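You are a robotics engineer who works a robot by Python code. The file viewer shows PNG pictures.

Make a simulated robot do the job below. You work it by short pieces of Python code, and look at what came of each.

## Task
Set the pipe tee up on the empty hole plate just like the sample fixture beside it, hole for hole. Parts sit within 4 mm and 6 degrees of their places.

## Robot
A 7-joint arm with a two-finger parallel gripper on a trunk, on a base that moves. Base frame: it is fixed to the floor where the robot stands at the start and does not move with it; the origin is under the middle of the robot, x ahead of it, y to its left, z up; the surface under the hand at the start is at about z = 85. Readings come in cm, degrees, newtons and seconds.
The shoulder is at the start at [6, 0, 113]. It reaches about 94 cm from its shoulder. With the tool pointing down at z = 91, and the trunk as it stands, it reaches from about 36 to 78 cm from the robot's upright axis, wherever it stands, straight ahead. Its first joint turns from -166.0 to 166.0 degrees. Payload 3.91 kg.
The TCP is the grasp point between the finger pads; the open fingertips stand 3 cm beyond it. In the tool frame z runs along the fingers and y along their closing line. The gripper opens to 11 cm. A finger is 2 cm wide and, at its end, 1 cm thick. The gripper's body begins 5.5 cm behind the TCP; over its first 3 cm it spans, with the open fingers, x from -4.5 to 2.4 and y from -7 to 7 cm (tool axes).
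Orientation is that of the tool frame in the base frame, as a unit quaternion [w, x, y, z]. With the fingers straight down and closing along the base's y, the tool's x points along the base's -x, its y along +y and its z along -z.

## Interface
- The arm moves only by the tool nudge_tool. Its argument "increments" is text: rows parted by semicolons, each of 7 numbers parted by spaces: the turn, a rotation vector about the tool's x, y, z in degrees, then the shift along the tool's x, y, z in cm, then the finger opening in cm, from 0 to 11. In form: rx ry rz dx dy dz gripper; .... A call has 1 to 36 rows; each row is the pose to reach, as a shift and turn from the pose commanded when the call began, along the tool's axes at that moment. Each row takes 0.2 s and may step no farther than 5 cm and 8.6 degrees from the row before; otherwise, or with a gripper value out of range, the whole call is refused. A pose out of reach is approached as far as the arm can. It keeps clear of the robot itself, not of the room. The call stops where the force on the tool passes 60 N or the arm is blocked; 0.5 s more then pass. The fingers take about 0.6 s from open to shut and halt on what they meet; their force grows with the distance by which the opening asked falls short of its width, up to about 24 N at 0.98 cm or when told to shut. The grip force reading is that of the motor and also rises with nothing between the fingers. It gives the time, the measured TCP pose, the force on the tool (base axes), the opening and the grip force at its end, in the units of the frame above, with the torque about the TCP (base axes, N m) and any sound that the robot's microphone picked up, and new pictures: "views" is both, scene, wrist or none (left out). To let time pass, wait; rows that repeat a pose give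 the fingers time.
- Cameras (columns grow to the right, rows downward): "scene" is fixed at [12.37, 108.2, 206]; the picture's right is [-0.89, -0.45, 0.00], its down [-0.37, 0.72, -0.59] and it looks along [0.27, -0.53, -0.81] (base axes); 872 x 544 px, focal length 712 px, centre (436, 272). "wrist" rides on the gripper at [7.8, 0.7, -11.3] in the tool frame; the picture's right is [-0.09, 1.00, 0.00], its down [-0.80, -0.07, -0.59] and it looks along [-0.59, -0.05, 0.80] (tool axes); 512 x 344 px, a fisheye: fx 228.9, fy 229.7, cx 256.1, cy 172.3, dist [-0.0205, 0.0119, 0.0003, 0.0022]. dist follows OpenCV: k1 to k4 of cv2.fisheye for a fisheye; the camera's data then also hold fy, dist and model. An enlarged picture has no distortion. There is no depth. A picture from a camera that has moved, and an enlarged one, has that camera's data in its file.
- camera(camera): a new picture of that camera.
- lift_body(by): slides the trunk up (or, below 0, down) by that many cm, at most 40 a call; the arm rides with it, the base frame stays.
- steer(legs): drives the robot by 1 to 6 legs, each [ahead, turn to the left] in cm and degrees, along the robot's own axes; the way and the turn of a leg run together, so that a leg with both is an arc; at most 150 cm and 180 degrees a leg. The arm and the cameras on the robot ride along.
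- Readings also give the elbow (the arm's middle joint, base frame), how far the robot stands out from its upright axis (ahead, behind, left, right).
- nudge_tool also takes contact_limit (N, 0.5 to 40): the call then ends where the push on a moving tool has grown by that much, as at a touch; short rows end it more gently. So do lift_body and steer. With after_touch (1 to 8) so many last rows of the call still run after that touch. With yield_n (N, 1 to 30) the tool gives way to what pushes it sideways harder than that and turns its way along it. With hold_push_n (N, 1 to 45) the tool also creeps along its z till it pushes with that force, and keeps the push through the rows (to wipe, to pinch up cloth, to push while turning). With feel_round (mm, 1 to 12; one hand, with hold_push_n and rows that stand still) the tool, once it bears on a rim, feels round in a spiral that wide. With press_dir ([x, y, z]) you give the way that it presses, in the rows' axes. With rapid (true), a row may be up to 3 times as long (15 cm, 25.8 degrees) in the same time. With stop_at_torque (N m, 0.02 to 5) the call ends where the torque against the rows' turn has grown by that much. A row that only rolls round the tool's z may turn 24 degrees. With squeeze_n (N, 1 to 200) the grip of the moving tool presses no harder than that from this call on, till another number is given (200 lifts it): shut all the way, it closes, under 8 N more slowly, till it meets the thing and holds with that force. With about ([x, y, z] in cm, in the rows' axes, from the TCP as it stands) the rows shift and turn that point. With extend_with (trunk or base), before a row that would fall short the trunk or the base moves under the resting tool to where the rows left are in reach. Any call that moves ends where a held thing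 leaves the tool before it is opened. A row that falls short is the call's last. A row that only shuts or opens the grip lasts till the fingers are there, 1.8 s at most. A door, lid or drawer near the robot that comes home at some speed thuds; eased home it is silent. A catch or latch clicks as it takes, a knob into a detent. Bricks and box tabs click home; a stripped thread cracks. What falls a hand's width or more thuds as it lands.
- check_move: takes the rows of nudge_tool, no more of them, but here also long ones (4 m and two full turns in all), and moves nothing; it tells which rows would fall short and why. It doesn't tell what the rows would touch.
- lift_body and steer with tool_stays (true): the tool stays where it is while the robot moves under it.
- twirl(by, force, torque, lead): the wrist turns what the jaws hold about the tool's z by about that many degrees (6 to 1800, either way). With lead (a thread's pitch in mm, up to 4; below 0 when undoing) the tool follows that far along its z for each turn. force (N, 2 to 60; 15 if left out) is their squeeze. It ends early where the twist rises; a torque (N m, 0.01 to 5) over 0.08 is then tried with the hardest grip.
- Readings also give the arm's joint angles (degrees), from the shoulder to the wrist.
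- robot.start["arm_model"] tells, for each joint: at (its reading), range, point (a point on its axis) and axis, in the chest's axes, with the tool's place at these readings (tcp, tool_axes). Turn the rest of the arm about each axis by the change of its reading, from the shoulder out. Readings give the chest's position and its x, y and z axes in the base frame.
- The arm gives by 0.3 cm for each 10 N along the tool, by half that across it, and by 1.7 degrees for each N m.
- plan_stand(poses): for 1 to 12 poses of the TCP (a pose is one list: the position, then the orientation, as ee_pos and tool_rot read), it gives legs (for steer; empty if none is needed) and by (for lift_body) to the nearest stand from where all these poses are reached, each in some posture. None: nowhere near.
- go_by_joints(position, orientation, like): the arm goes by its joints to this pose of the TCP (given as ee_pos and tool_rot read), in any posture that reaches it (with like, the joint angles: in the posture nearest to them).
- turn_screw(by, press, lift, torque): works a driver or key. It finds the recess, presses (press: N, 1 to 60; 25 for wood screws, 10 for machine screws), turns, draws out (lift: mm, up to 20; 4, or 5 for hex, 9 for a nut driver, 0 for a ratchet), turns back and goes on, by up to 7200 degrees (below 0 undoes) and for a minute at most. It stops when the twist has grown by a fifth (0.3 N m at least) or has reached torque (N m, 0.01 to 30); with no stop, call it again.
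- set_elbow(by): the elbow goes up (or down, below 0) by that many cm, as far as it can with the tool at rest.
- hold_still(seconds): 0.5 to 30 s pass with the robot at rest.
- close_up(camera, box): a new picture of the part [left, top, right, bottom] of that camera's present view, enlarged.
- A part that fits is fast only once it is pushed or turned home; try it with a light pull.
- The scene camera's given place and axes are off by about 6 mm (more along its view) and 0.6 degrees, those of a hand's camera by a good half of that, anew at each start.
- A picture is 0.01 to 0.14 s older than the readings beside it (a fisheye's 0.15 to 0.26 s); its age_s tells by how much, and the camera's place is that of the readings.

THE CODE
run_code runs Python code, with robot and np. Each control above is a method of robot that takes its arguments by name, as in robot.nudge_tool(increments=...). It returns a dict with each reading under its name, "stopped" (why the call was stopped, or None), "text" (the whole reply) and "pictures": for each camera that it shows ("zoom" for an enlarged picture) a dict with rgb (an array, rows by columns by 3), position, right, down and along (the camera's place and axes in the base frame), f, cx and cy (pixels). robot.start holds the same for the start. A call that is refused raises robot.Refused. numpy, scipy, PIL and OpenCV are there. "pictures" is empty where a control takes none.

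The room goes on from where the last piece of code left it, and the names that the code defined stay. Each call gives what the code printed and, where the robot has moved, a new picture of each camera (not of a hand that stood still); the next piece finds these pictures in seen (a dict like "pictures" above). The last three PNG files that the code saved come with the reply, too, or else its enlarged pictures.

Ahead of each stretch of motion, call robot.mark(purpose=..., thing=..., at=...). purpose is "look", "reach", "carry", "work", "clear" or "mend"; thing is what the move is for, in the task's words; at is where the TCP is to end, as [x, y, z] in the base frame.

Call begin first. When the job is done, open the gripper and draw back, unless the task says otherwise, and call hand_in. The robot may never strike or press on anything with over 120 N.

Request:
begin()

```text
The code runs in /workdir/runs/start0.
clock: 0.0
ee_pos: [42.47, -2.44, 114.91]
tool_rot: [0.001, 0.001, 1.0, -0.001]
force: [-0.5, 0.0, -0.1]
moment: [0.03, 0.01, 0.01]
grip_width: 10.98
finger_force: 0.2
joint angles: [2.7, 1.8, -1.1, 120.5, 0.0, 57.8, -3.8]
elbow: [11.04, 0.1, 151.22]
trunk travel left (down, up): [-57.5, 3.5]
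robot x, y, heading: [-0.05, -0.03, 0.0]
stands out: [47.1, 25.0, 26.7, 25.8]
chest position: [0.08, -0.03, 112.92]
chest axes: [[1.0, 0.0, 0.0], [0.0, 1.0, -0.0001], [0.0, 0.0001, 1.0]]
at 0 s; pictures: scene, wrist
```

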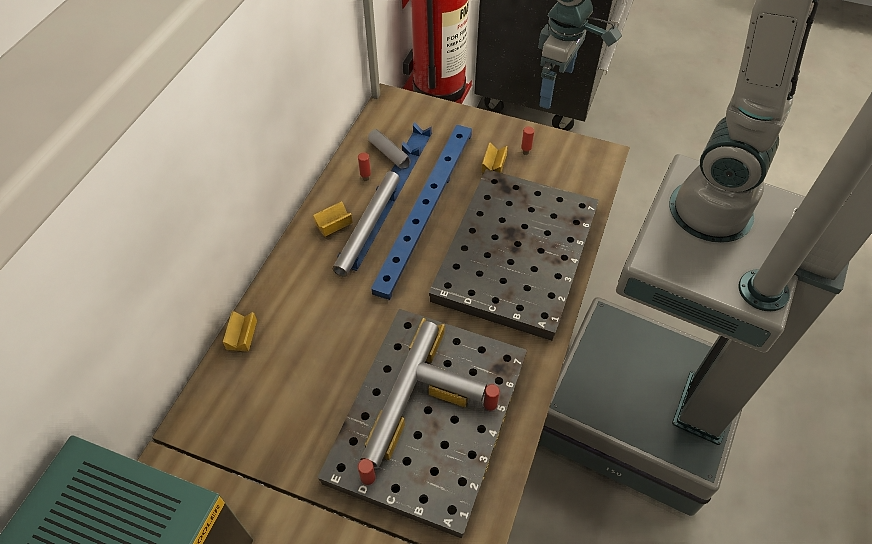

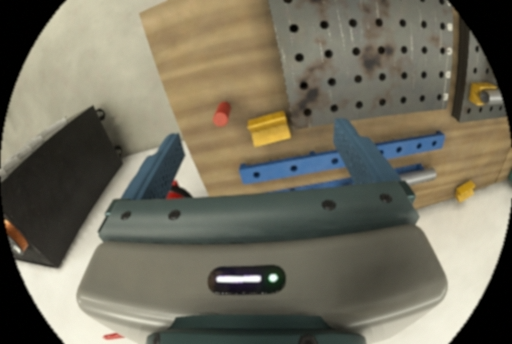

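```python
print(robot.start.keys())
for k,v in robot.start['pictures'].items():
    print(k,{a:b for a,b in v.items() if a!='rgb'})
print(robot.start['arm_model'])
from PIL import Image
Z={}
def zoom(name,cam,box):
    r=robot.close_up(camera=cam,box=box)
    p=r['pictures']['zoom']
    Z[name]=p
    Image.fromarray(p['rgb']).save(name+'.png')
    print(name,p['rgb'].shape,{a:b for a,b in p.items() if a!='rgb'})
    return p
zoom('sample','scene',[300,295,540,544])
zoom('plate','scene',[410,150,620,350])
zoom('parts','scene',[290,110,490,310])
```

```text
dict_keys(['stopped', 'text', 'clock', 'ee_pos', 'tool_rot', 'force', 'moment', 'grip_width', 'finger_force', 'joint angles', 'elbow', 'trunk travel left (down, up)', 'robot x, y, heading', 'stands out', 'chest position', 'chest axes', 'pictures', 'arm_model'])
scene {'position': array([ 12.37, 108.2 , 206.  ]), 'right': array([-0.891 , -0.4539,  0.    ]), 'down': array([-0.3666,  0.7197, -0.5896]), 'along': array([ 0.2676, -0.5254, -0.8077]), 'f': 712.2, 'cx': 436.0, 'cy': 272.0, 'age_s': 0.094}
wrist {'position': array([ 34.65,  -1.68, 126.19]), 'right': array([0.0887, 0.996 , 0.001 ]), 'down': array([ 0.8011, -0.0719,  0.5942]), 'along': array([ 0.5919, -0.0519, -0.8043]), 'f': 228.9, 'cx': 256.1, 'cy': 172.3, 'fy': 229.7, 'dist': array([-0.0205,  0.0119,  0.0003,  0.0022]), 'model': 'fisheye', 'age_s': 0.232}
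{'at': [2.7, 1.8, -1.11, 120.45, 0.04, 57.75, -3.83], 'range': [[-164.0, 164.0], [-84.0, 118.0], [-147.0, 147.0], [2.0, 147.0], [-164.0, 164.0], [-115.0, 115.0], [-172.0, 172.0]], 'point': [[6.0, -0.01, -15.99], [6.0, -0.01, 0.01], [6.35, -0.03, 11.4], [10.96, -0.32, 37.87], [22.42, -1.08, 35.09], [42.51, -2.43, 22.39], [42.5, -2.43, 15.39]], 'axis': [[0.0, 0.0001, -1.0], [0.047, 0.9989, 0.0001], [0.0313, -0.0015, 0.9995], [0.0664, 0.9978, -0.0005], [0.8439, -0.0564, -0.5336], [0.0667, 0.9978, 0.0], [0.0, 0.0, -1.0]], 'slides': [False, False, False, False, False, False, False], 'tcp': [42.5, -2.43, 1.89], 'tool_axes': [[-1.0, -0.0001, 0.0], [-0.0001, 1.0, 0.0], [0.0, 0.0, -1.0]]}
sample (544, 872, 3) {'position': array([ 12.37, 108.2 , 206.  ]), 'right': array([-0.891 , -0.4539,  0.    ]), 'down': array([-0.3666,  0.7197, -0.5896]), 'along': array([ 0.2676, -0.5254, -0.8077]), 'f': 1556.0, 'cx': 471.0, 'cy': -50.2, 'age_s': 0.094}
plate (544, 872, 3) {'position': array([ 12.37, 108.2 , 206.  ]), 'right': array([-0.891 , -0.4539,  0.    ]), 'down': array([-0.3666,  0.7197, -0.5896]), 'along': array([ 0.2676, -0.5254, -0.8077]), 'f': 1937.2, 'cx': 221.1, 'cy': 331.8, 'age_s': 0.094}
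parts (544, 872, 3) {'position': array([ 12.37, 108.2 , 206.  ]), 'right': array([-0.891 , -0.4539,  0.    ]), 'down': array([-0.3666,  0.7197, -0.5896]), 'along': array([ 0.2676, -0.5254, -0.8077]), 'f': 1937.2, 'cx': 561.1, 'cy': 440.6, 'age_s': 0.094}
at 0 s; pictures: sample.png, plate.png, parts.png
```

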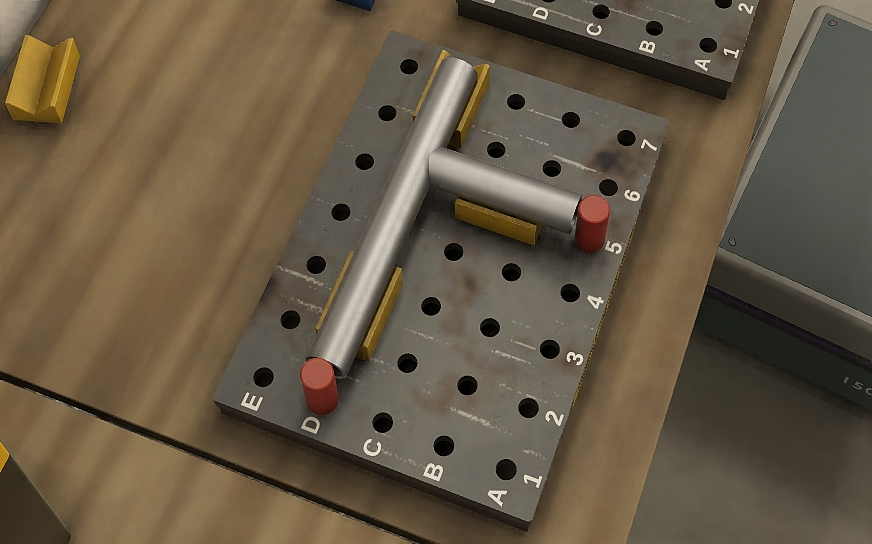

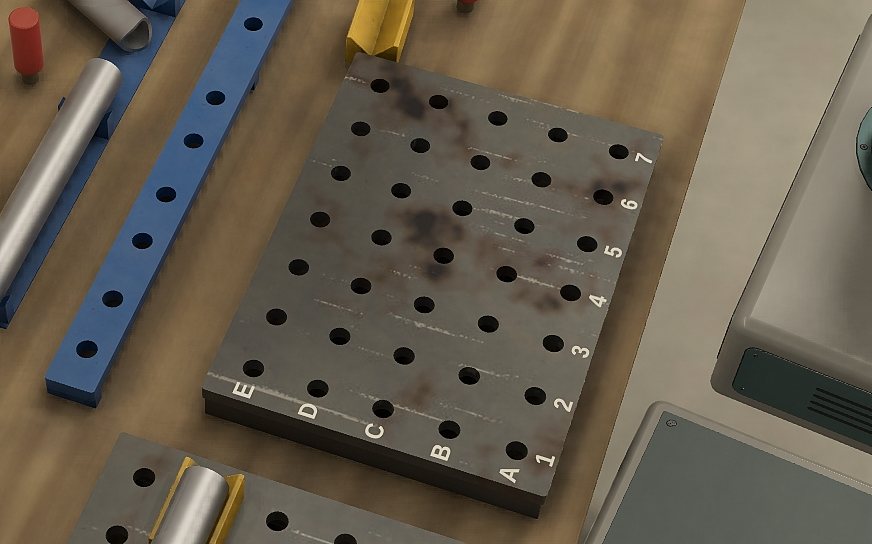

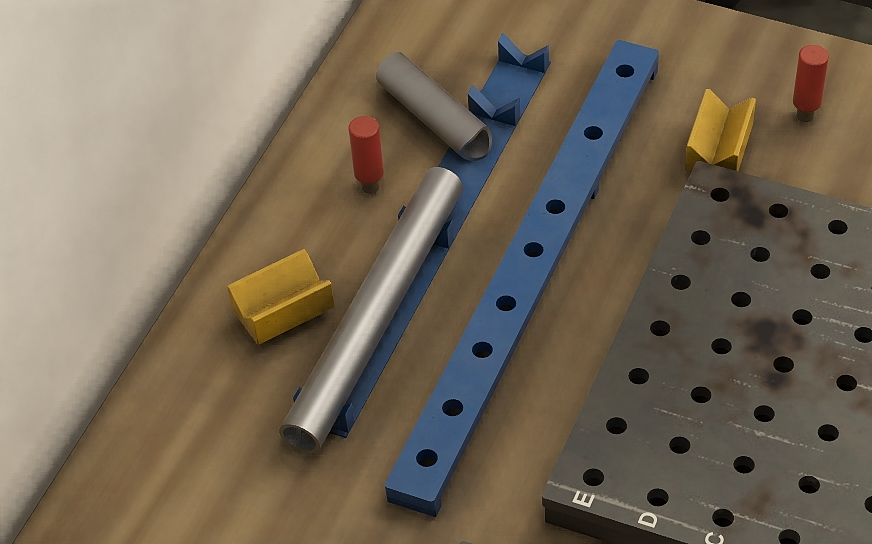

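```python
zoom('a','scene',[345,110,455,180])
zoom('b','scene',[460,115,560,185])
zoom('c','scene',[290,180,400,290])
```

```text
a (544, 872, 3) {'position': array([ 12.37, 108.2 , 206.  ]), 'right': array([-0.891 , -0.4539,  0.    ]), 'down': array([-0.3666,  0.7197, -0.5896]), 'along': array([ 0.2676, -0.5254, -0.8077]), 'f': 5534.9, 'cx': 715.8, 'cy': 1259.0, 'age_s': 0.094}
b (544, 872, 3) {'position': array([ 12.37, 108.2 , 206.  ]), 'right': array([-0.891 , -0.4539,  0.    ]), 'down': array([-0.3666,  0.7197, -0.5896]), 'along': array([ 0.2676, -0.5254, -0.8077]), 'f': 5534.9, 'cx': -139.1, 'cy': 1220.1, 'age_s': 0.094}
c (544, 872, 3) {'position': array([ 12.37, 108.2 , 206.  ]), 'right': array([-0.891 , -0.4539,  0.    ]), 'down': array([-0.3666,  0.7197, -0.5896]), 'along': array([ 0.2676, -0.5254, -0.8077]), 'f': 3522.2, 'cx': 886.0, 'cy': 455.0, 'age_s': 0.094}
at 0 s; pictures: a.png, b.png, c.png
```

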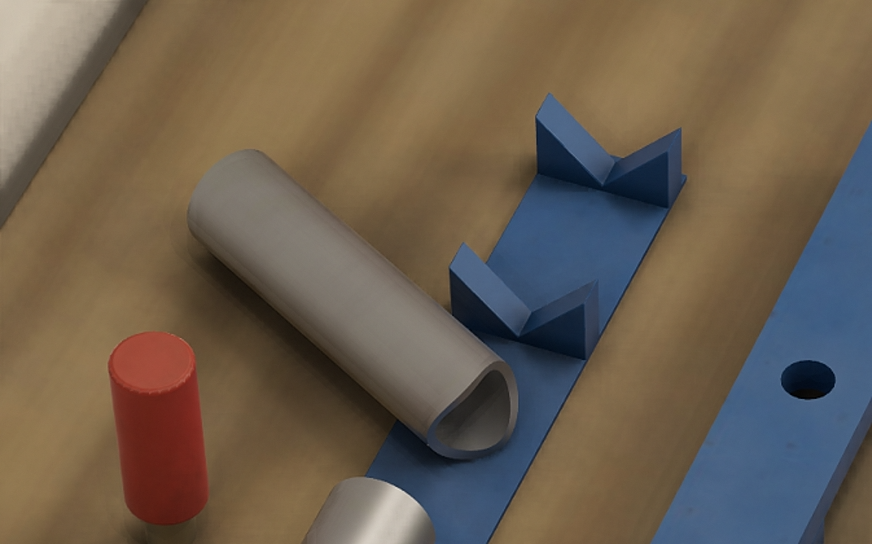

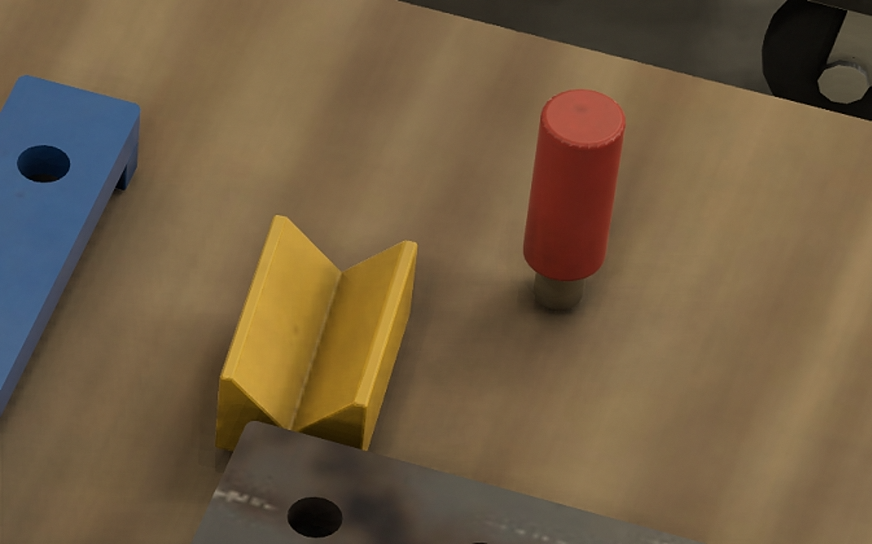

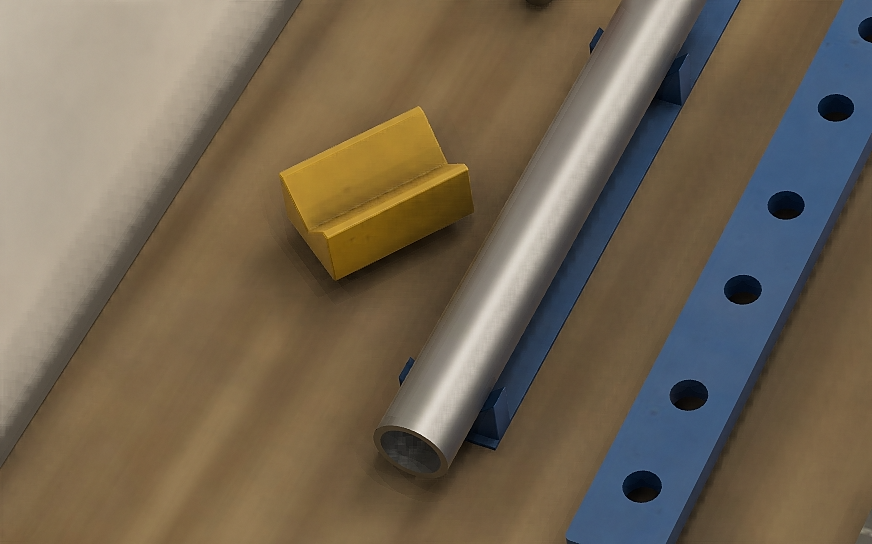

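```python
zoom('d','scene',[190,295,290,365])
zoom('e','scene',[385,310,525,420])
zoom('f','scene',[320,400,440,500])
```

```text
d (544, 872, 3) {'position': array([ 12.37, 108.2 , 206.  ]), 'right': array([-0.891 , -0.4539,  0.    ]), 'down': array([-0.3666,  0.7197, -0.5896]), 'along': array([ 0.2676, -0.5254, -0.8077]), 'f': 5534.9, 'cx': 1959.2, 'cy': -178.7, 'age_s': 0.094}
e (544, 872, 3) {'position': array([ 12.37, 108.2 , 206.  ]), 'right': array([-0.891 , -0.4539,  0.    ]), 'down': array([-0.3666,  0.7197, -0.5896]), 'along': array([ 0.2676, -0.5254, -0.8077]), 'f': 3522.2, 'cx': 342.0, 'cy': -187.9, 'age_s': 0.094}
f (544, 872, 3) {'position': array([ 12.37, 108.2 , 206.  ]), 'right': array([-0.891 , -0.4539,  0.    ]), 'down': array([-0.3666,  0.7197, -0.5896]), 'along': array([ 0.2676, -0.5254, -0.8077]), 'f': 3874.5, 'cx': 740.6, 'cy': -696.3, 'age_s': 0.094}
at 0 s; pictures: d.png, e.png, f.png
```

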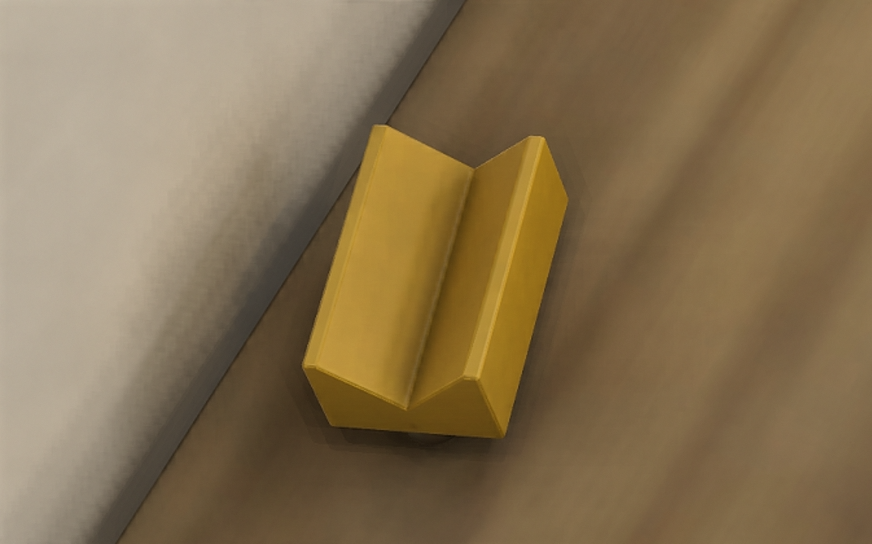

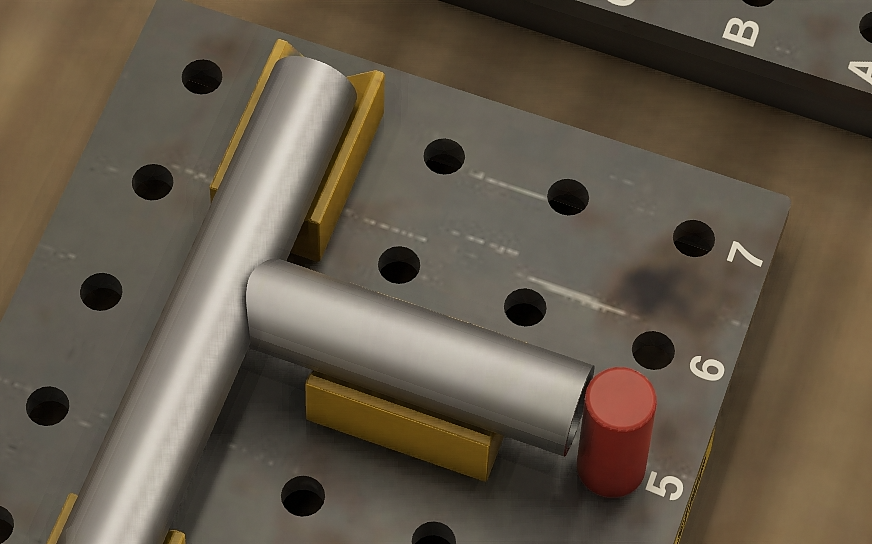

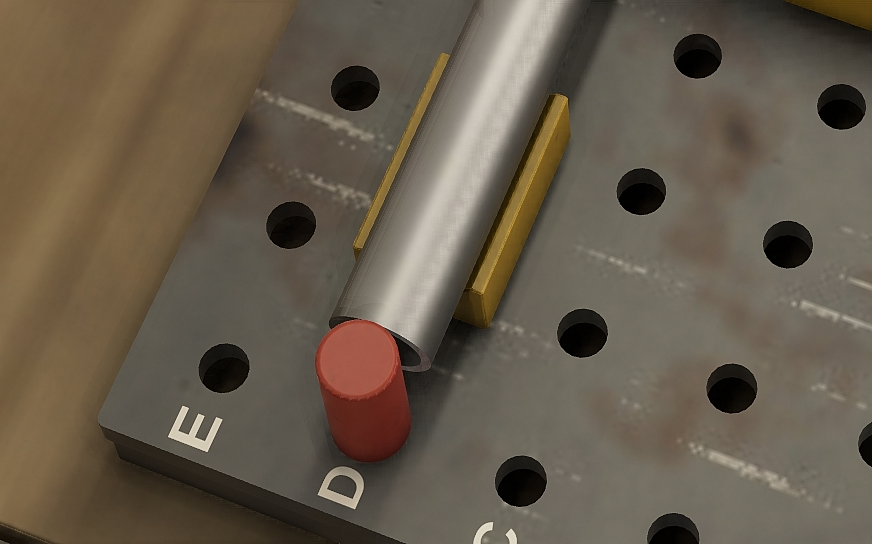

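```python
import cv2
from scipy.optimize import least_squares
from scipy.spatial.transform import Rotation as R
def ray(p,u,v):
    if p.get('model')=='fisheye':
        K=np.array([[p['f'],0,p['cx']],[0,p['fy'],p['cy']],[0,0,1]])
        x,y=cv2.fisheye.undistortPoints(np.array([[[u,v]]],float),K,np.array(p['dist']))[0,0]
    else:
        x=(u-p['cx'])/p['f'];y=(v-p['cy'])/p['f']
    d=p['along']+x*p['right']+y*p['down']
    return d/np.linalg.norm(d)
def hit(p,u,v,z):
    d=ray(p,u,v);return p['position']+d*(z-p['position'][2])/d[2]
def proj(p,X):
    X=np.atleast_2d(X)-p['position']
    c=np.stack([X@p['right'],X@p['down'],X@p['along']],1)
    if p.get('model')=='fisheye':
        r=np.hypot(c[:,0],c[:,1]);th=np.arctan2(r,c[:,2]);k=p['dist']
        td=th*(1+k[0]*th**2+k[1]*th**4+k[2]*th**6+k[3]*th**8)
        return np.stack([p['cx']+p['f']*td*c[:,0]/r,p['cy']+p['fy']*td*c[:,1]/r],1)
    return np.stack([p['cx']+p['f']*c[:,0]/c[:,2],p['cy']+p['f']*c[:,1]/c[:,2]],1)
def holes(p,thr=38,amin=80,amax=900):
    g=cv2.cvtColor(p['rgb'],cv2.COLOR_RGB2GRAY)
    m=(g<thr).astype(np.uint8)
    n,l,st,c=cv2.connectedComponentsWithStats(m)
    out=[]
    for i in range(1,n):
        w,h,a=st[i,2],st[i,3],st[i,4]
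        if amin<a<amax and a/(w*h)>0.65 and 0.6<w/h<1.7: out.append((c[i][0],c[i][1],a))
    return np.array(out)
for nm in ['plate','sample']:
    H=holes(Z[nm],42)
    print(nm,len(H))
    for u,v,a in H: print(round(u,1),round(v,1),a,hit(Z[nm],u,v,88).round(2))
```

```text
plate 47
463.3 6.2 166.0 [48.64 -8.89 88.  ]
252.8 23.7 200.0 [63.82  1.22 88.  ]
28.1 78.9 117.0 [77.65 15.49 88.  ]
379.5 85.4 212.0 [51.24  2.87 88.  ]
215.1 97.5 218.0 [62.8  10.29 88.  ]
438.0 101.6 213.0 [46.19  2.34 88.  ]
497.4 118.0 216.0 [41.13  1.81 88.  ]
360.2 128.4 218.0 [50.68  7.96 88.  ]
557.3 134.5 218.0 [36.09  1.28 88.  ]
193.1 140.4 226.0 [62.23 15.31 88.  ]
419.7 145.1 229.0 [45.62  7.42 88.  ]
618.3 151.3 224.0 [31.04  0.75 88.  ]
480.0 162.1 230.0 [40.57  6.89 88.  ]
340.4 172.9 236.0 [50.1  13.04 88.  ]
540.9 179.2 234.0 [35.52  6.36 88.  ]
400.7 190.2 237.0 [45.06 12.5  88.  ]
165.6 194.0 247.0 [61.56 21.36 88.  ]
602.6 196.6 243.0 [30.49  5.83 88.  ]
461.8 207.8 241.0 [40.01 11.98 88.  ]
319.7 219.1 246.0 [49.53 18.12 88.  ]
523.9 225.6 245.0 [34.96 11.45 88.  ]
380.9 237.0 249.0 [44.5  17.59 88.  ]
141.9 240.5 262.0 [60.98 26.38 88.  ]
586.6 243.7 249.0 [29.93 10.92 88.  ]
443.2 255.3 259.0 [39.43 17.06 88.  ]
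298.3 266.8 261.0 [48.97 23.19 88.  ]
506.2 273.7 263.0 [34.4  16.52 88.  ]
360.5 285.5 263.0 [43.93 22.67 88.  ]
570.0 292.5 266.0 [29.36 16.   88.  ]
112.2 298.4 274.0 [60.31 32.4  88.  ]
423.7 304.4 270.0 [38.89 22.13 88.  ]
276.1 316.5 271.0 [48.4  28.27 88.  ]
487.8 323.6 273.0 [33.84 21.6  88.  ]
339.3 335.9 283.0 [43.36 27.74 88.  ]
552.8 343.0 277.0 [28.8  21.07 88.  ]
86.4 348.9 295.0 [59.74 37.43 88.  ]
403.5 355.5 289.0 [38.32 27.21 88.  ]
253.0 368.0 289.0 [47.84 33.34 88.  ]
468.8 375.4 290.0 [33.27 26.67 88.  ]
317.3 388.2 293.0 [42.8  32.81 88.  ]
534.8 395.6 298.0 [28.24 26.14 88.  ]
382.6 408.5 306.0 [37.76 32.27 88.  ]
449.0 429.2 308.0 [32.71 31.73 88.  ]
516.1 450.2 315.0 [27.69 31.2  88.  ]
143.7 477.0 330.0 [50.56 45.41 88.  ]
276.8 520.9 336.0 [40.49 44.35 88.  ]
116.5 534.7 333.0 [50.01 50.45 88.  ]
sample 28
600.7 11.3 193.0 [37.77 32.27 88.  ]
653.9 27.9 199.0 [32.73 31.73 88.  ]
707.9 44.8 204.0 [27.7 31.2 88. ]
408.7 66.2 213.0 [50.59 45.39 88.  ]
515.5 101.4 214.0 [40.52 44.33 88.  ]
386.8 112.7 225.0 [50.03 50.45 88.  ]
570.4 119.5 222.0 [35.47 43.8  88.  ]
626.0 137.6 229.0 [30.44 43.25 88.  ]
495.7 149.5 228.0 [39.94 49.39 88.  ]
364.1 161.3 240.0 [49.45 55.52 88.  ]
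551.5 168.1 233.0 [34.91 48.84 88.  ]
607.9 187.1 243.0 [29.89 48.31 88.  ]
340.3 211.8 254.0 [48.89 60.57 88.  ]
453.1 251.4 265.0 [38.83 59.48 88.  ]
315.8 264.4 271.0 [48.32 65.6  88.  ]
511.0 271.6 271.0 [33.8  58.92 88.  ]
569.8 292.4 275.0 [28.77 58.39 88.  ]
430.6 305.8 278.0 [38.26 64.52 88.  ]
290.0 319.4 287.0 [47.75 70.64 88.  ]
489.5 327.2 283.0 [33.24 63.98 88.  ]
549.3 348.9 290.0 [28.22 63.45 88.  ]
407.0 362.7 293.0 [37.7  69.56 88.  ]
263.0 376.8 314.0 [47.19 75.68 88.  ]
466.9 385.0 302.0 [32.68 69.03 88.  ]
528.0 407.6 309.0 [27.66 68.48 88.  ]
382.3 422.2 319.0 [37.14 74.59 88.  ]
443.4 445.4 329.0 [32.12 74.05 88.  ]
505.6 469.2 337.0 [27.1  73.52 88.  ]
at 0 s; pictures: none, as the robot has not moved
```

```python
obs=[]
def grid(P,i,j): # P: x,y,theta of A1 ; i letter idx, j number idx
    c,s=np.cos(P[2]),np.sin(P[2])
    return np.array([P[0]+5*(i*c+j*s),P[1]+5*(i*s-j*c)])
for k,(nm,A1) in enumerate([('plate',(27.69,31.2)),('sample',(27.1,73.52))]):
    for u,v,a in holes(Z[nm],42):
        X=hit(Z[nm],u,v,88)[:2]-A1
        th=np.radians(6.1)
        i=(X@[np.cos(th),np.sin(th)])/5.09;j=(X@[np.sin(th),-np.cos(th)])/5.09
        if abs(i-round(i))<.12 and abs(j-round(j))<.12 and 0<=round(i)<=4 and 0<=round(j)<=6:
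            obs.append((k,nm,round(i),round(j),u,v))
print(len(obs))
def corr(p,w,dp=np.zeros(3)):
    q=dict(p);Rm=R.from_rotvec(w).as_matrix()
    for a in('right','down','along'):q[a]=Rm@p[a]
    q['position']=p['position']+dp
    return q
def res(x):
    r=[]
    for k,nm,i,j,u,v in obs:
        p=corr(Z[nm],[x[7],x[8],0])
        xy=grid(x[3*k:3*k+3],i,j)
        r+=list(proj(p,[xy[0],xy[1],x[6]])[0]-[u+.5,v+.5])
    return np.array(r)
s=least_squares(res,[27.7,31.2,.1,27.1,73.5,.1,89,0,0])
print(s.x,np.degrees(s.x[[2,5,7,8]]),np.std(s.fun))
fit0=s.x
```

```text
60
[2.67618568e+01 3.32098181e+01 1.08964658e-01 2.62317992e+01
 7.48920350e+01 1.09017150e-01 8.86438255e+01 9.03308794e-03
 5.91124906e-03] [6.24321501 6.2462226  0.51755781 0.33868962] 0.05505828629055369
at 0 s; pictures: none, as the robot has not moved
```

```python
W=[fit0[7],fit0[8],0];ZP=fit0[6]
def C(n):return corr(Z[n],W)
def toplate(X,k=1):
    P=fit0[3*k:3*k+3];c,s=np.cos(P[2]),np.sin(P[2]);d=X[:2]-P[:2]
    return np.array([d@[c,s],d@[s,-c],X[2]-ZP])
def fromplate(a,b,h,k=1):
    xy=grid(fit0[3*k:3*k+3],a/5,b/5);return np.array([xy[0],xy[1],ZP+h])
def vert(p,top,base):
    # height of the point above base seen at pixel top
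    s=least_squares(lambda z:proj(p,[base[0],base[1],z[0]])[0]-top,[base[2]+2]);return s.x[0]-base[2],s.fun
for n,b,t in [('e',(307,420),(308,373)),('e',(486,479),(492,435)),('f',(488,327),(482,292)),('f',(571,133),(568,97)),('e',(319,261),(317,223))]:
    B=hit(C(n),*b,ZP);print(toplate(B).round(2),vert(C(n),np.array(t),B))
# pins
print('pinA5',vert(C('e'),np.array([620,398]),fromplate(0,20,0)))
print('pinD1',vert(C('f'),np.array([358,359]),fromplate(15,0,0)))
zoom('g','scene',[405,345,465,395]);zoom('h','scene',[460,370,520,420]);zoom('i','scene',[345,440,405,490])
```

```text
[10.93 17.85  0.  ] (np.float64(3.788357652639675), array([-1.58088195,  0.02471846]))
[ 4.06 17.97  0.  ] (np.float64(3.6402792192419895), array([-2.30904   , -0.18651494]))
[12.83  4.14  0.  ] (np.float64(2.9432295869364964), array([ 1.20890798, -0.1713357 ]))
[12.85 11.06  0.  ] (np.float64(2.800393691388493), array([ 0.13681582, -0.01158151]))
[12.86 24.1   0.  ] (np.float64(2.9305764332050614), array([ 1.82893715, -0.01576254]))
pinA5 (np.float64(5.60080815411871), array([1.01605575, 0.14973556]))
pinD1 (np.float64(5.5784037152404835), array([-1.2520955 ,  0.27708468]))
g (544, 872, 3) {'position': array([ 12.37, 108.2 , 206.  ]), 'right': array([-0.891 , -0.4539,  0.    ]), 'down': array([-0.3666,  0.7197, -0.5896]), 'along': array([ 0.2676, -0.5254, -0.8077]), 'f': 7748.9, 'cx': 446.9, 'cy': -794.2, 'age_s': 0.094}
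h (544, 872, 3) {'position': array([ 12.37, 108.2 , 206.  ]), 'right': array([-0.891 , -0.4539,  0.    ]), 'down': array([-0.3666,  0.7197, -0.5896]), 'along': array([ 0.2676, -0.5254, -0.8077]), 'f': 7748.9, 'cx': -151.5, 'cy': -1066.2, 'age_s': 0.094}
i (544, 872, 3) {'position': array([ 12.37, 108.2 , 206.  ]), 'right': array([-0.891 , -0.4539,  0.    ]), 'down': array([-0.3666,  0.7197, -0.5896]), 'along': array([ 0.2676, -0.5254, -0.8077]), 'f': 7748.9, 'cx': 1099.7, 'cy': -1827.8, 'age_s': 0.094}
at 0 s; pictures: g.png, h.png, i.png
```

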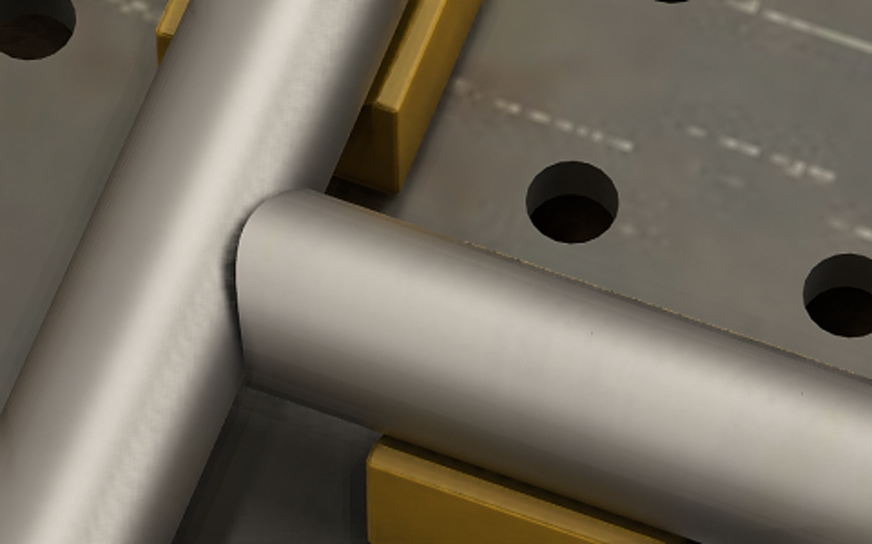

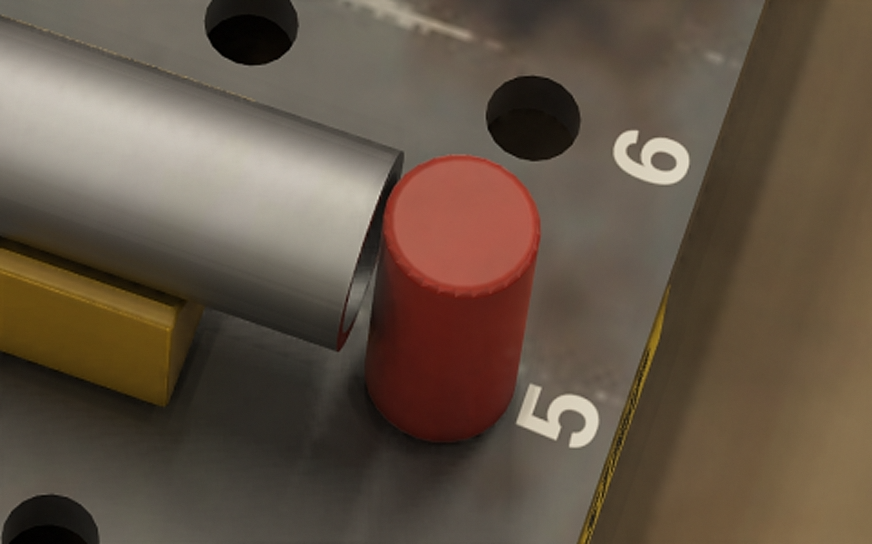

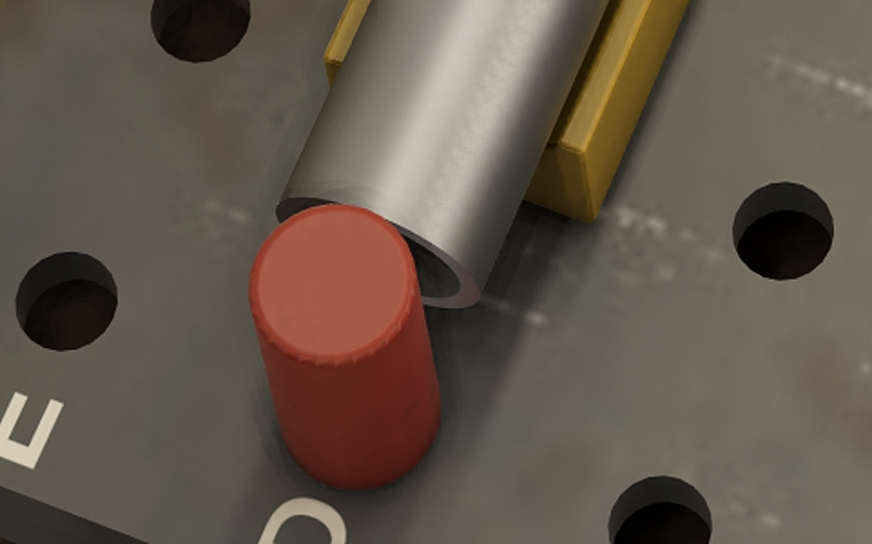

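```python
for n,b,t in [('h',(165,406),(171,329)),('g',(400,193),(396,110)),('i',(596,221),(584,152))]:
    B=hit(C(n),*b,ZP);print(toplate(B).round(2),vert(C(n),np.array(t),B))
# pipe silhouettes: distance of edge rays from axis line
def linedist(p,uv,A,d):
    r=ray(p,*uv);n=np.cross(r,d);n/=np.linalg.norm(n);return (p['position']-A)@n
def fitpipe(edges,a0,b0,dirv):
    def f(x):
        A=fromplate(a0,b0,x[0]);d=fromplate(a0+dirv[0],b0+dirv[1],x[0])-A
        return [abs(linedist(C(n),uv,A,d))-x[1] for n,uv in edges]
    s=least_squares(f,[3.5,1.7]);return s.x,s.fun
print(fitpipe([('i',(287,190)),('i',(367,5)),('i',(485,285)),('i',(602,5)),('g',(150,80)),('g',(5,408)),('g',(175,540)),('g',(240,390))],15,0,(0,1)))
print(fitpipe([('h',(5,17)),('h',(398,149)),('h',(335,349)),('h',(215,307)),('g',(865,378)),('g',(400,221)),('g',(270,392)),('g',(370,428))],0,20,(1,0)))
zoom('j','scene',[412,312,462,362]);zoom('k','scene',[305,195,365,245]);zoom('l','scene',[470,135,520,180])
```

```text
[ 4.04 17.88  0.  ] (np.float64(2.8970508918699807), array([0.48623166, 0.03928806]))
[12.8  24.13  0.  ] (np.float64(2.909521025307825), array([ 3.69600516, -0.02884083]))
[12.8   4.12  0.  ] (np.float64(2.904370309493018), array([ 2.57959657, -0.36472752]))
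(array([3.55146307, 1.6809657 ]), array([-0.03855059,  0.02170133,  0.00279226, -0.07352192,  0.04232427,
       -0.02571538,  0.03946174,  0.03150829]))
(array([3.59077758, 1.6620228 ]), array([ 0.00163622,  0.01528562,  0.00101254, -0.00925483, -0.00649003,
       -0.01043836, -0.00784393,  0.01609278]))
j (544, 872, 3) {'position': array([ 12.37, 108.2 , 206.  ]), 'right': array([-0.891 , -0.4539,  0.    ]), 'down': array([-0.3666,  0.7197, -0.5896]), 'along': array([ 0.2676, -0.5254, -0.8077]), 'f': 7748.9, 'cx': 425.1, 'cy': -435.2, 'age_s': 0.094}
k (544, 872, 3) {'position': array([ 12.37, 108.2 , 206.  ]), 'right': array([-0.891 , -0.4539,  0.    ]), 'down': array([-0.3666,  0.7197, -0.5896]), 'along': array([ 0.2676, -0.5254, -0.8077]), 'f': 7748.9, 'cx': 1534.9, 'cy': 837.8, 'age_s': 0.094}
l (544, 872, 3) {'position': array([ 12.37, 108.2 , 206.  ]), 'right': array([-0.891 , -0.4539,  0.    ]), 'down': array([-0.3666,  0.7197, -0.5896]), 'along': array([ 0.2676, -0.5254, -0.8077]), 'f': 8609.9, 'cx': -277.2, 'cy': 1656.2, 'age_s': 0.094}
at 0 s; pictures: j.png, k.png, l.png
```

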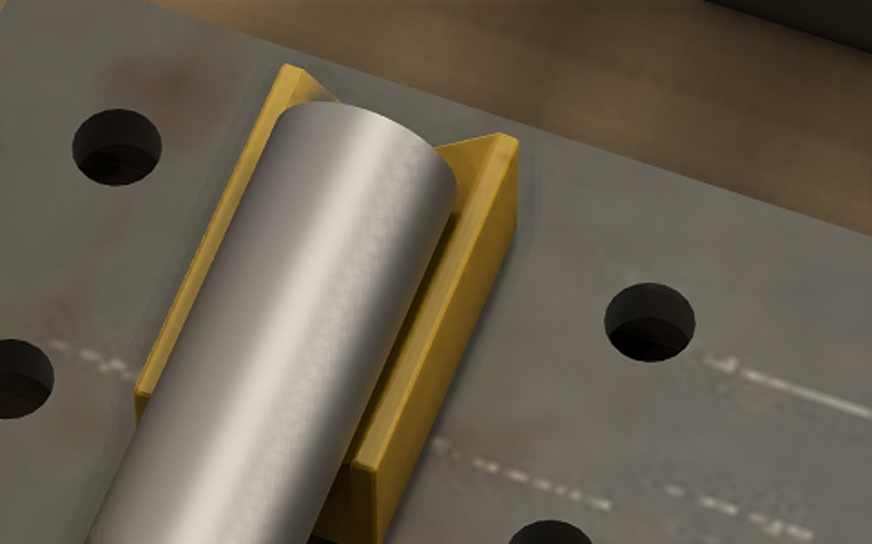

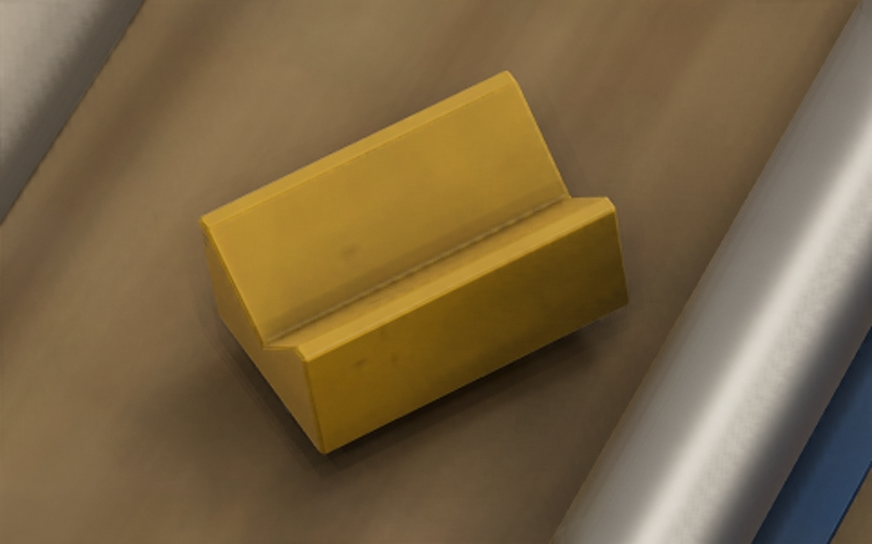

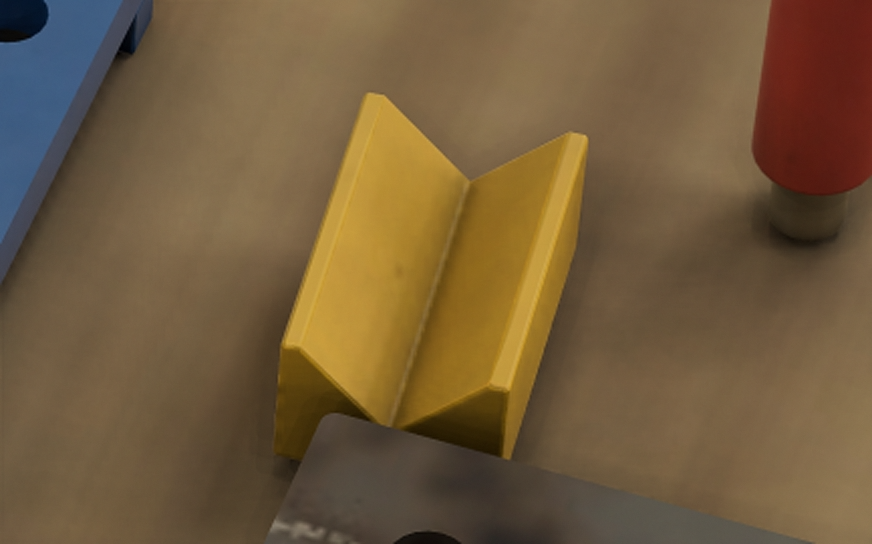

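```python
# plate corner height
T=hit(C('plate'),546,497,ZP);print('plate corner',toplate(T,0).round(2),vert(C('plate'),np.array([539,517]),T))
T=hit(C('plate'),203,390,ZP);print('plate corner',toplate(T,0).round(2),vert(C('plate'),np.array([205,413]),T))
# hole diameter
print('hole d',np.linalg.norm(hit(C('h'),486,118,ZP)-hit(C('h'),580,118,ZP)),'pin d',np.linalg.norm(hit(C('h'),385,224,ZP+5.6)-hit(C('h'),540,226,ZP+5.6)))
# sample block top corners
for uv in [(283,63),(519,137),(376,471),(135,392)]: print(toplate(hit(C('j'),*uv,ZP+2.92)).round(2))
def fitblock(n,pts,x0,zfix=None):
    def f(x):
        c,s=np.cos(x[3]),np.sin(x[3]);r=[]
        z=x[2] if zfix is None else zfix
        for (a,b,h),uv in pts:
            X=np.array([x[0]+a*3.48*c-b*2.17*s,x[1]+a*3.48*s+b*2.17*c,z+h*2.92])
            r+=list(proj(C(n),X)[0]-uv)
        return r
    s=least_squares(f,x0);return s.x[:3].round(2),np.degrees(s.x[3]).round(1),s.fun.round(1)
# a along +y-ish, b to the left of it (-x)
Pd=[((-1,-1,1),(373,124)),((-1,1,1),(544,137)),((1,1,1),(477,379)),((1,-1,1),(302,367)),((1,1,0),(504,438)),((1,-1,0),(331,426)),((-1,1,0),(569,200))]
Pk=[((-1,-1,1),(508,70)),((-1,1,1),(614,206)),((1,1,1),(305,362)),((1,-1,1),(200,218)),((1,1,0),(325,456)),((-1,1,0),(629,303))]
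Pl=[((-1,-1,1),(366,92)),((-1,1,1),(588,135)),((1,1,1),(509,391)),((1,-1,1),(281,345)),((1,-1,0),(274,453))]
for zf in [None,87]:
    print(fitblock('d',Pd,[75,60,87,1.5],zf));print(fitblock('k',Pk,[75,25,87,.8],zf));print(fitblock('l',Pl,[50,0,87,1.5],zf))
zoom('m','scene',[505,118,555,162]);zoom('n','scene',[340,145,390,190]);zoom('o','scene',[385,140,425,180])
```

```text
plate corner [-2.97 -2.96  0.  ] (np.float64(-2.854399880081658), array([1.53588126, 0.41347883]))
plate corner [22.78 -3.08  0.  ] (np.float64(-3.071059340158996), array([-1.64253899,  0.01889066]))
hole d 1.57726012953404 pin d 2.4534456494909263
[17.19 31.    2.92]
[12.84 31.05  2.92]
[12.81 24.08  2.92]
[17.15 24.05  2.92]
(array([77.92, 62.42, 86.01]), np.float64(112.2), array([ 0.5,  0.8,  0.4,  0.1,  0.9,  0.6, -0. , -0.5, -0.5,  0.7, -0.4,
       -0.3, -0.8, -1.4]))
(array([76.95, 30.14, 85.73]), np.float64(61.0), array([-1.1,  0.1,  1.7,  2. ,  0.4, -0.8, -0.9,  1.1, -0.7, -1.6,  0.6,
       -0.8]))
(array([53.05, -1.67, 86.16]), np.float64(101.4), array([ 0.3, -0.4, -0.2,  0. , -0.5, -0.3,  0.9,  0.2, -0.4,  0.5]))
(array([ 77.38,  62.8 , 216.55]), np.float64(112.3), array([-0.3, -0.6,  1.1, -1.3,  1.3,  1.2, -1.2,  0.1,  0.2,  1.8, -1.2,
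        0.8,  0.1, -2.3]))
(array([76.27, 30.98, 86.9 ]), np.float64(61.1), array([-0.6, -2.2,  3.7,  1.1, -0.8,  0.2, -3.4,  0.8, -1.6,  0.5,  2.8,
       -0.7]))
(array([52.76, -0.9 , 87.  ]), np.float64(101.4), array([-0.1, -1.8,  1.1, -1.1,  0.3,  0.5,  0. ,  0.6, -1.3,  1.7]))
m (544, 872, 3) {'position': array([ 12.37, 108.2 , 206.  ]), 'right': array([-0.891 , -0.4539,  0.    ]), 'down': array([-0.3666,  0.7197, -0.5896]), 'along': array([ 0.2676, -0.5254, -0.8077]), 'f': 8805.6, 'cx': -726.2, 'cy': 1904.0, 'age_s': 0.094}
n (544, 872, 3) {'position': array([ 12.37, 108.2 , 206.  ]), 'right': array([-0.891 , -0.4539,  0.    ]), 'down': array([-0.3666,  0.7197, -0.5896]), 'along': array([ 0.2676, -0.5254, -0.8077]), 'f': 8609.9, 'cx': 1294.3, 'cy': 1535.3, 'age_s': 0.094}
o (544, 872, 3) {'position': array([ 12.37, 108.2 , 206.  ]), 'right': array([-0.891 , -0.4539,  0.    ]), 'down': array([-0.3666,  0.7197, -0.5896]), 'along': array([ 0.2676, -0.5254, -0.8077]), 'f': 9686.2, 'cx': 857.6, 'cy': 1795.2, 'age_s': 0.094}
at 0 s; pictures: m.png, n.png, o.png
```

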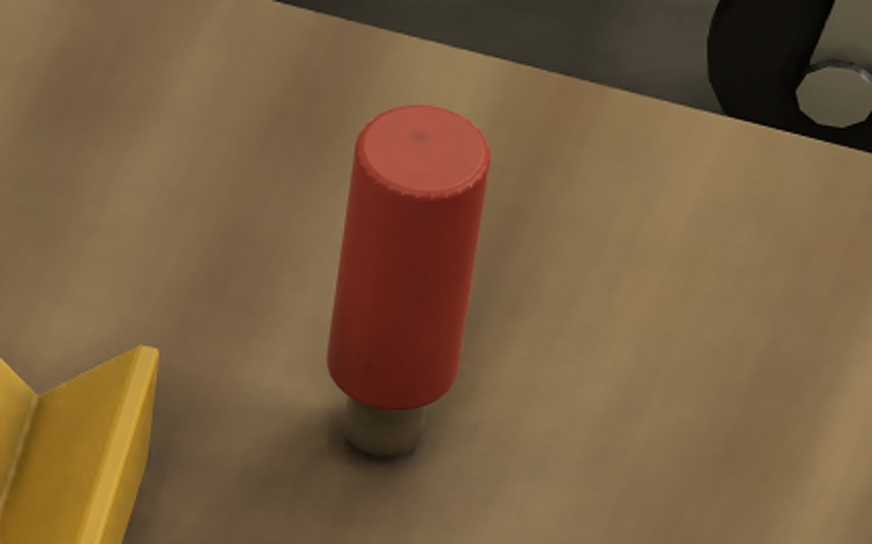

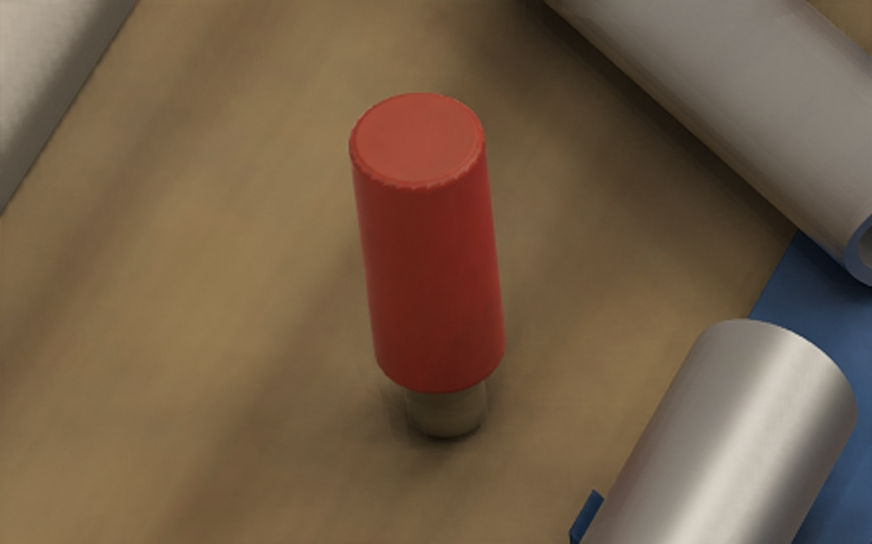

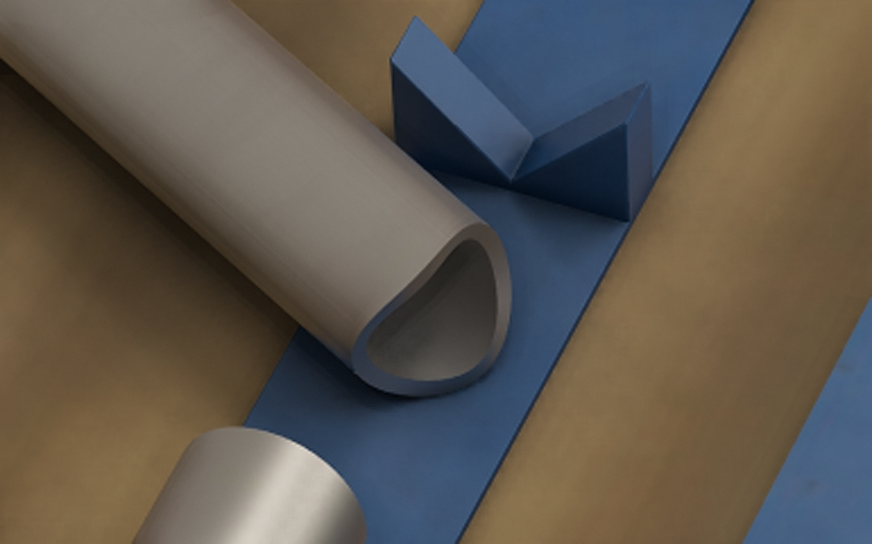

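```python
zoom('w0a','wrist',[270,0,470,130]);zoom('w0b','wrist',[195,85,315,165]);zoom('w0c','wrist',[100,90,420,230])
```

```text
w0a (512, 512, 3) {'position': array([ 34.65,  -1.68, 126.19]), 'right': array([0.0887, 0.996 , 0.001 ]), 'down': array([ 0.8011, -0.0719,  0.5942]), 'along': array([ 0.5919, -0.0519, -0.8043]), 'f': 245.8, 'cx': -15.3, 'cy': 527.0, 'age_s': 0.232}
w0b (512, 512, 3) {'position': array([ 34.65,  -1.68, 126.19]), 'right': array([0.0887, 0.996 , 0.001 ]), 'down': array([ 0.8011, -0.0719,  0.5942]), 'along': array([ 0.5919, -0.0519, -0.8043]), 'f': 902.2, 'cx': 260.7, 'cy': 456.0, 'age_s': 0.232}
w0c (512, 512, 3) {'position': array([ 34.65,  -1.68, 126.19]), 'right': array([0.0887, 0.996 , 0.001 ]), 'down': array([ 0.8011, -0.0719,  0.5942]), 'along': array([ 0.5919, -0.0519, -0.8043]), 'f': 284.0, 'cx': 246.7, 'cy': 277.1, 'age_s': 0.232}
at 0 s; pictures: w0a.png, w0b.png, w0c.png
```

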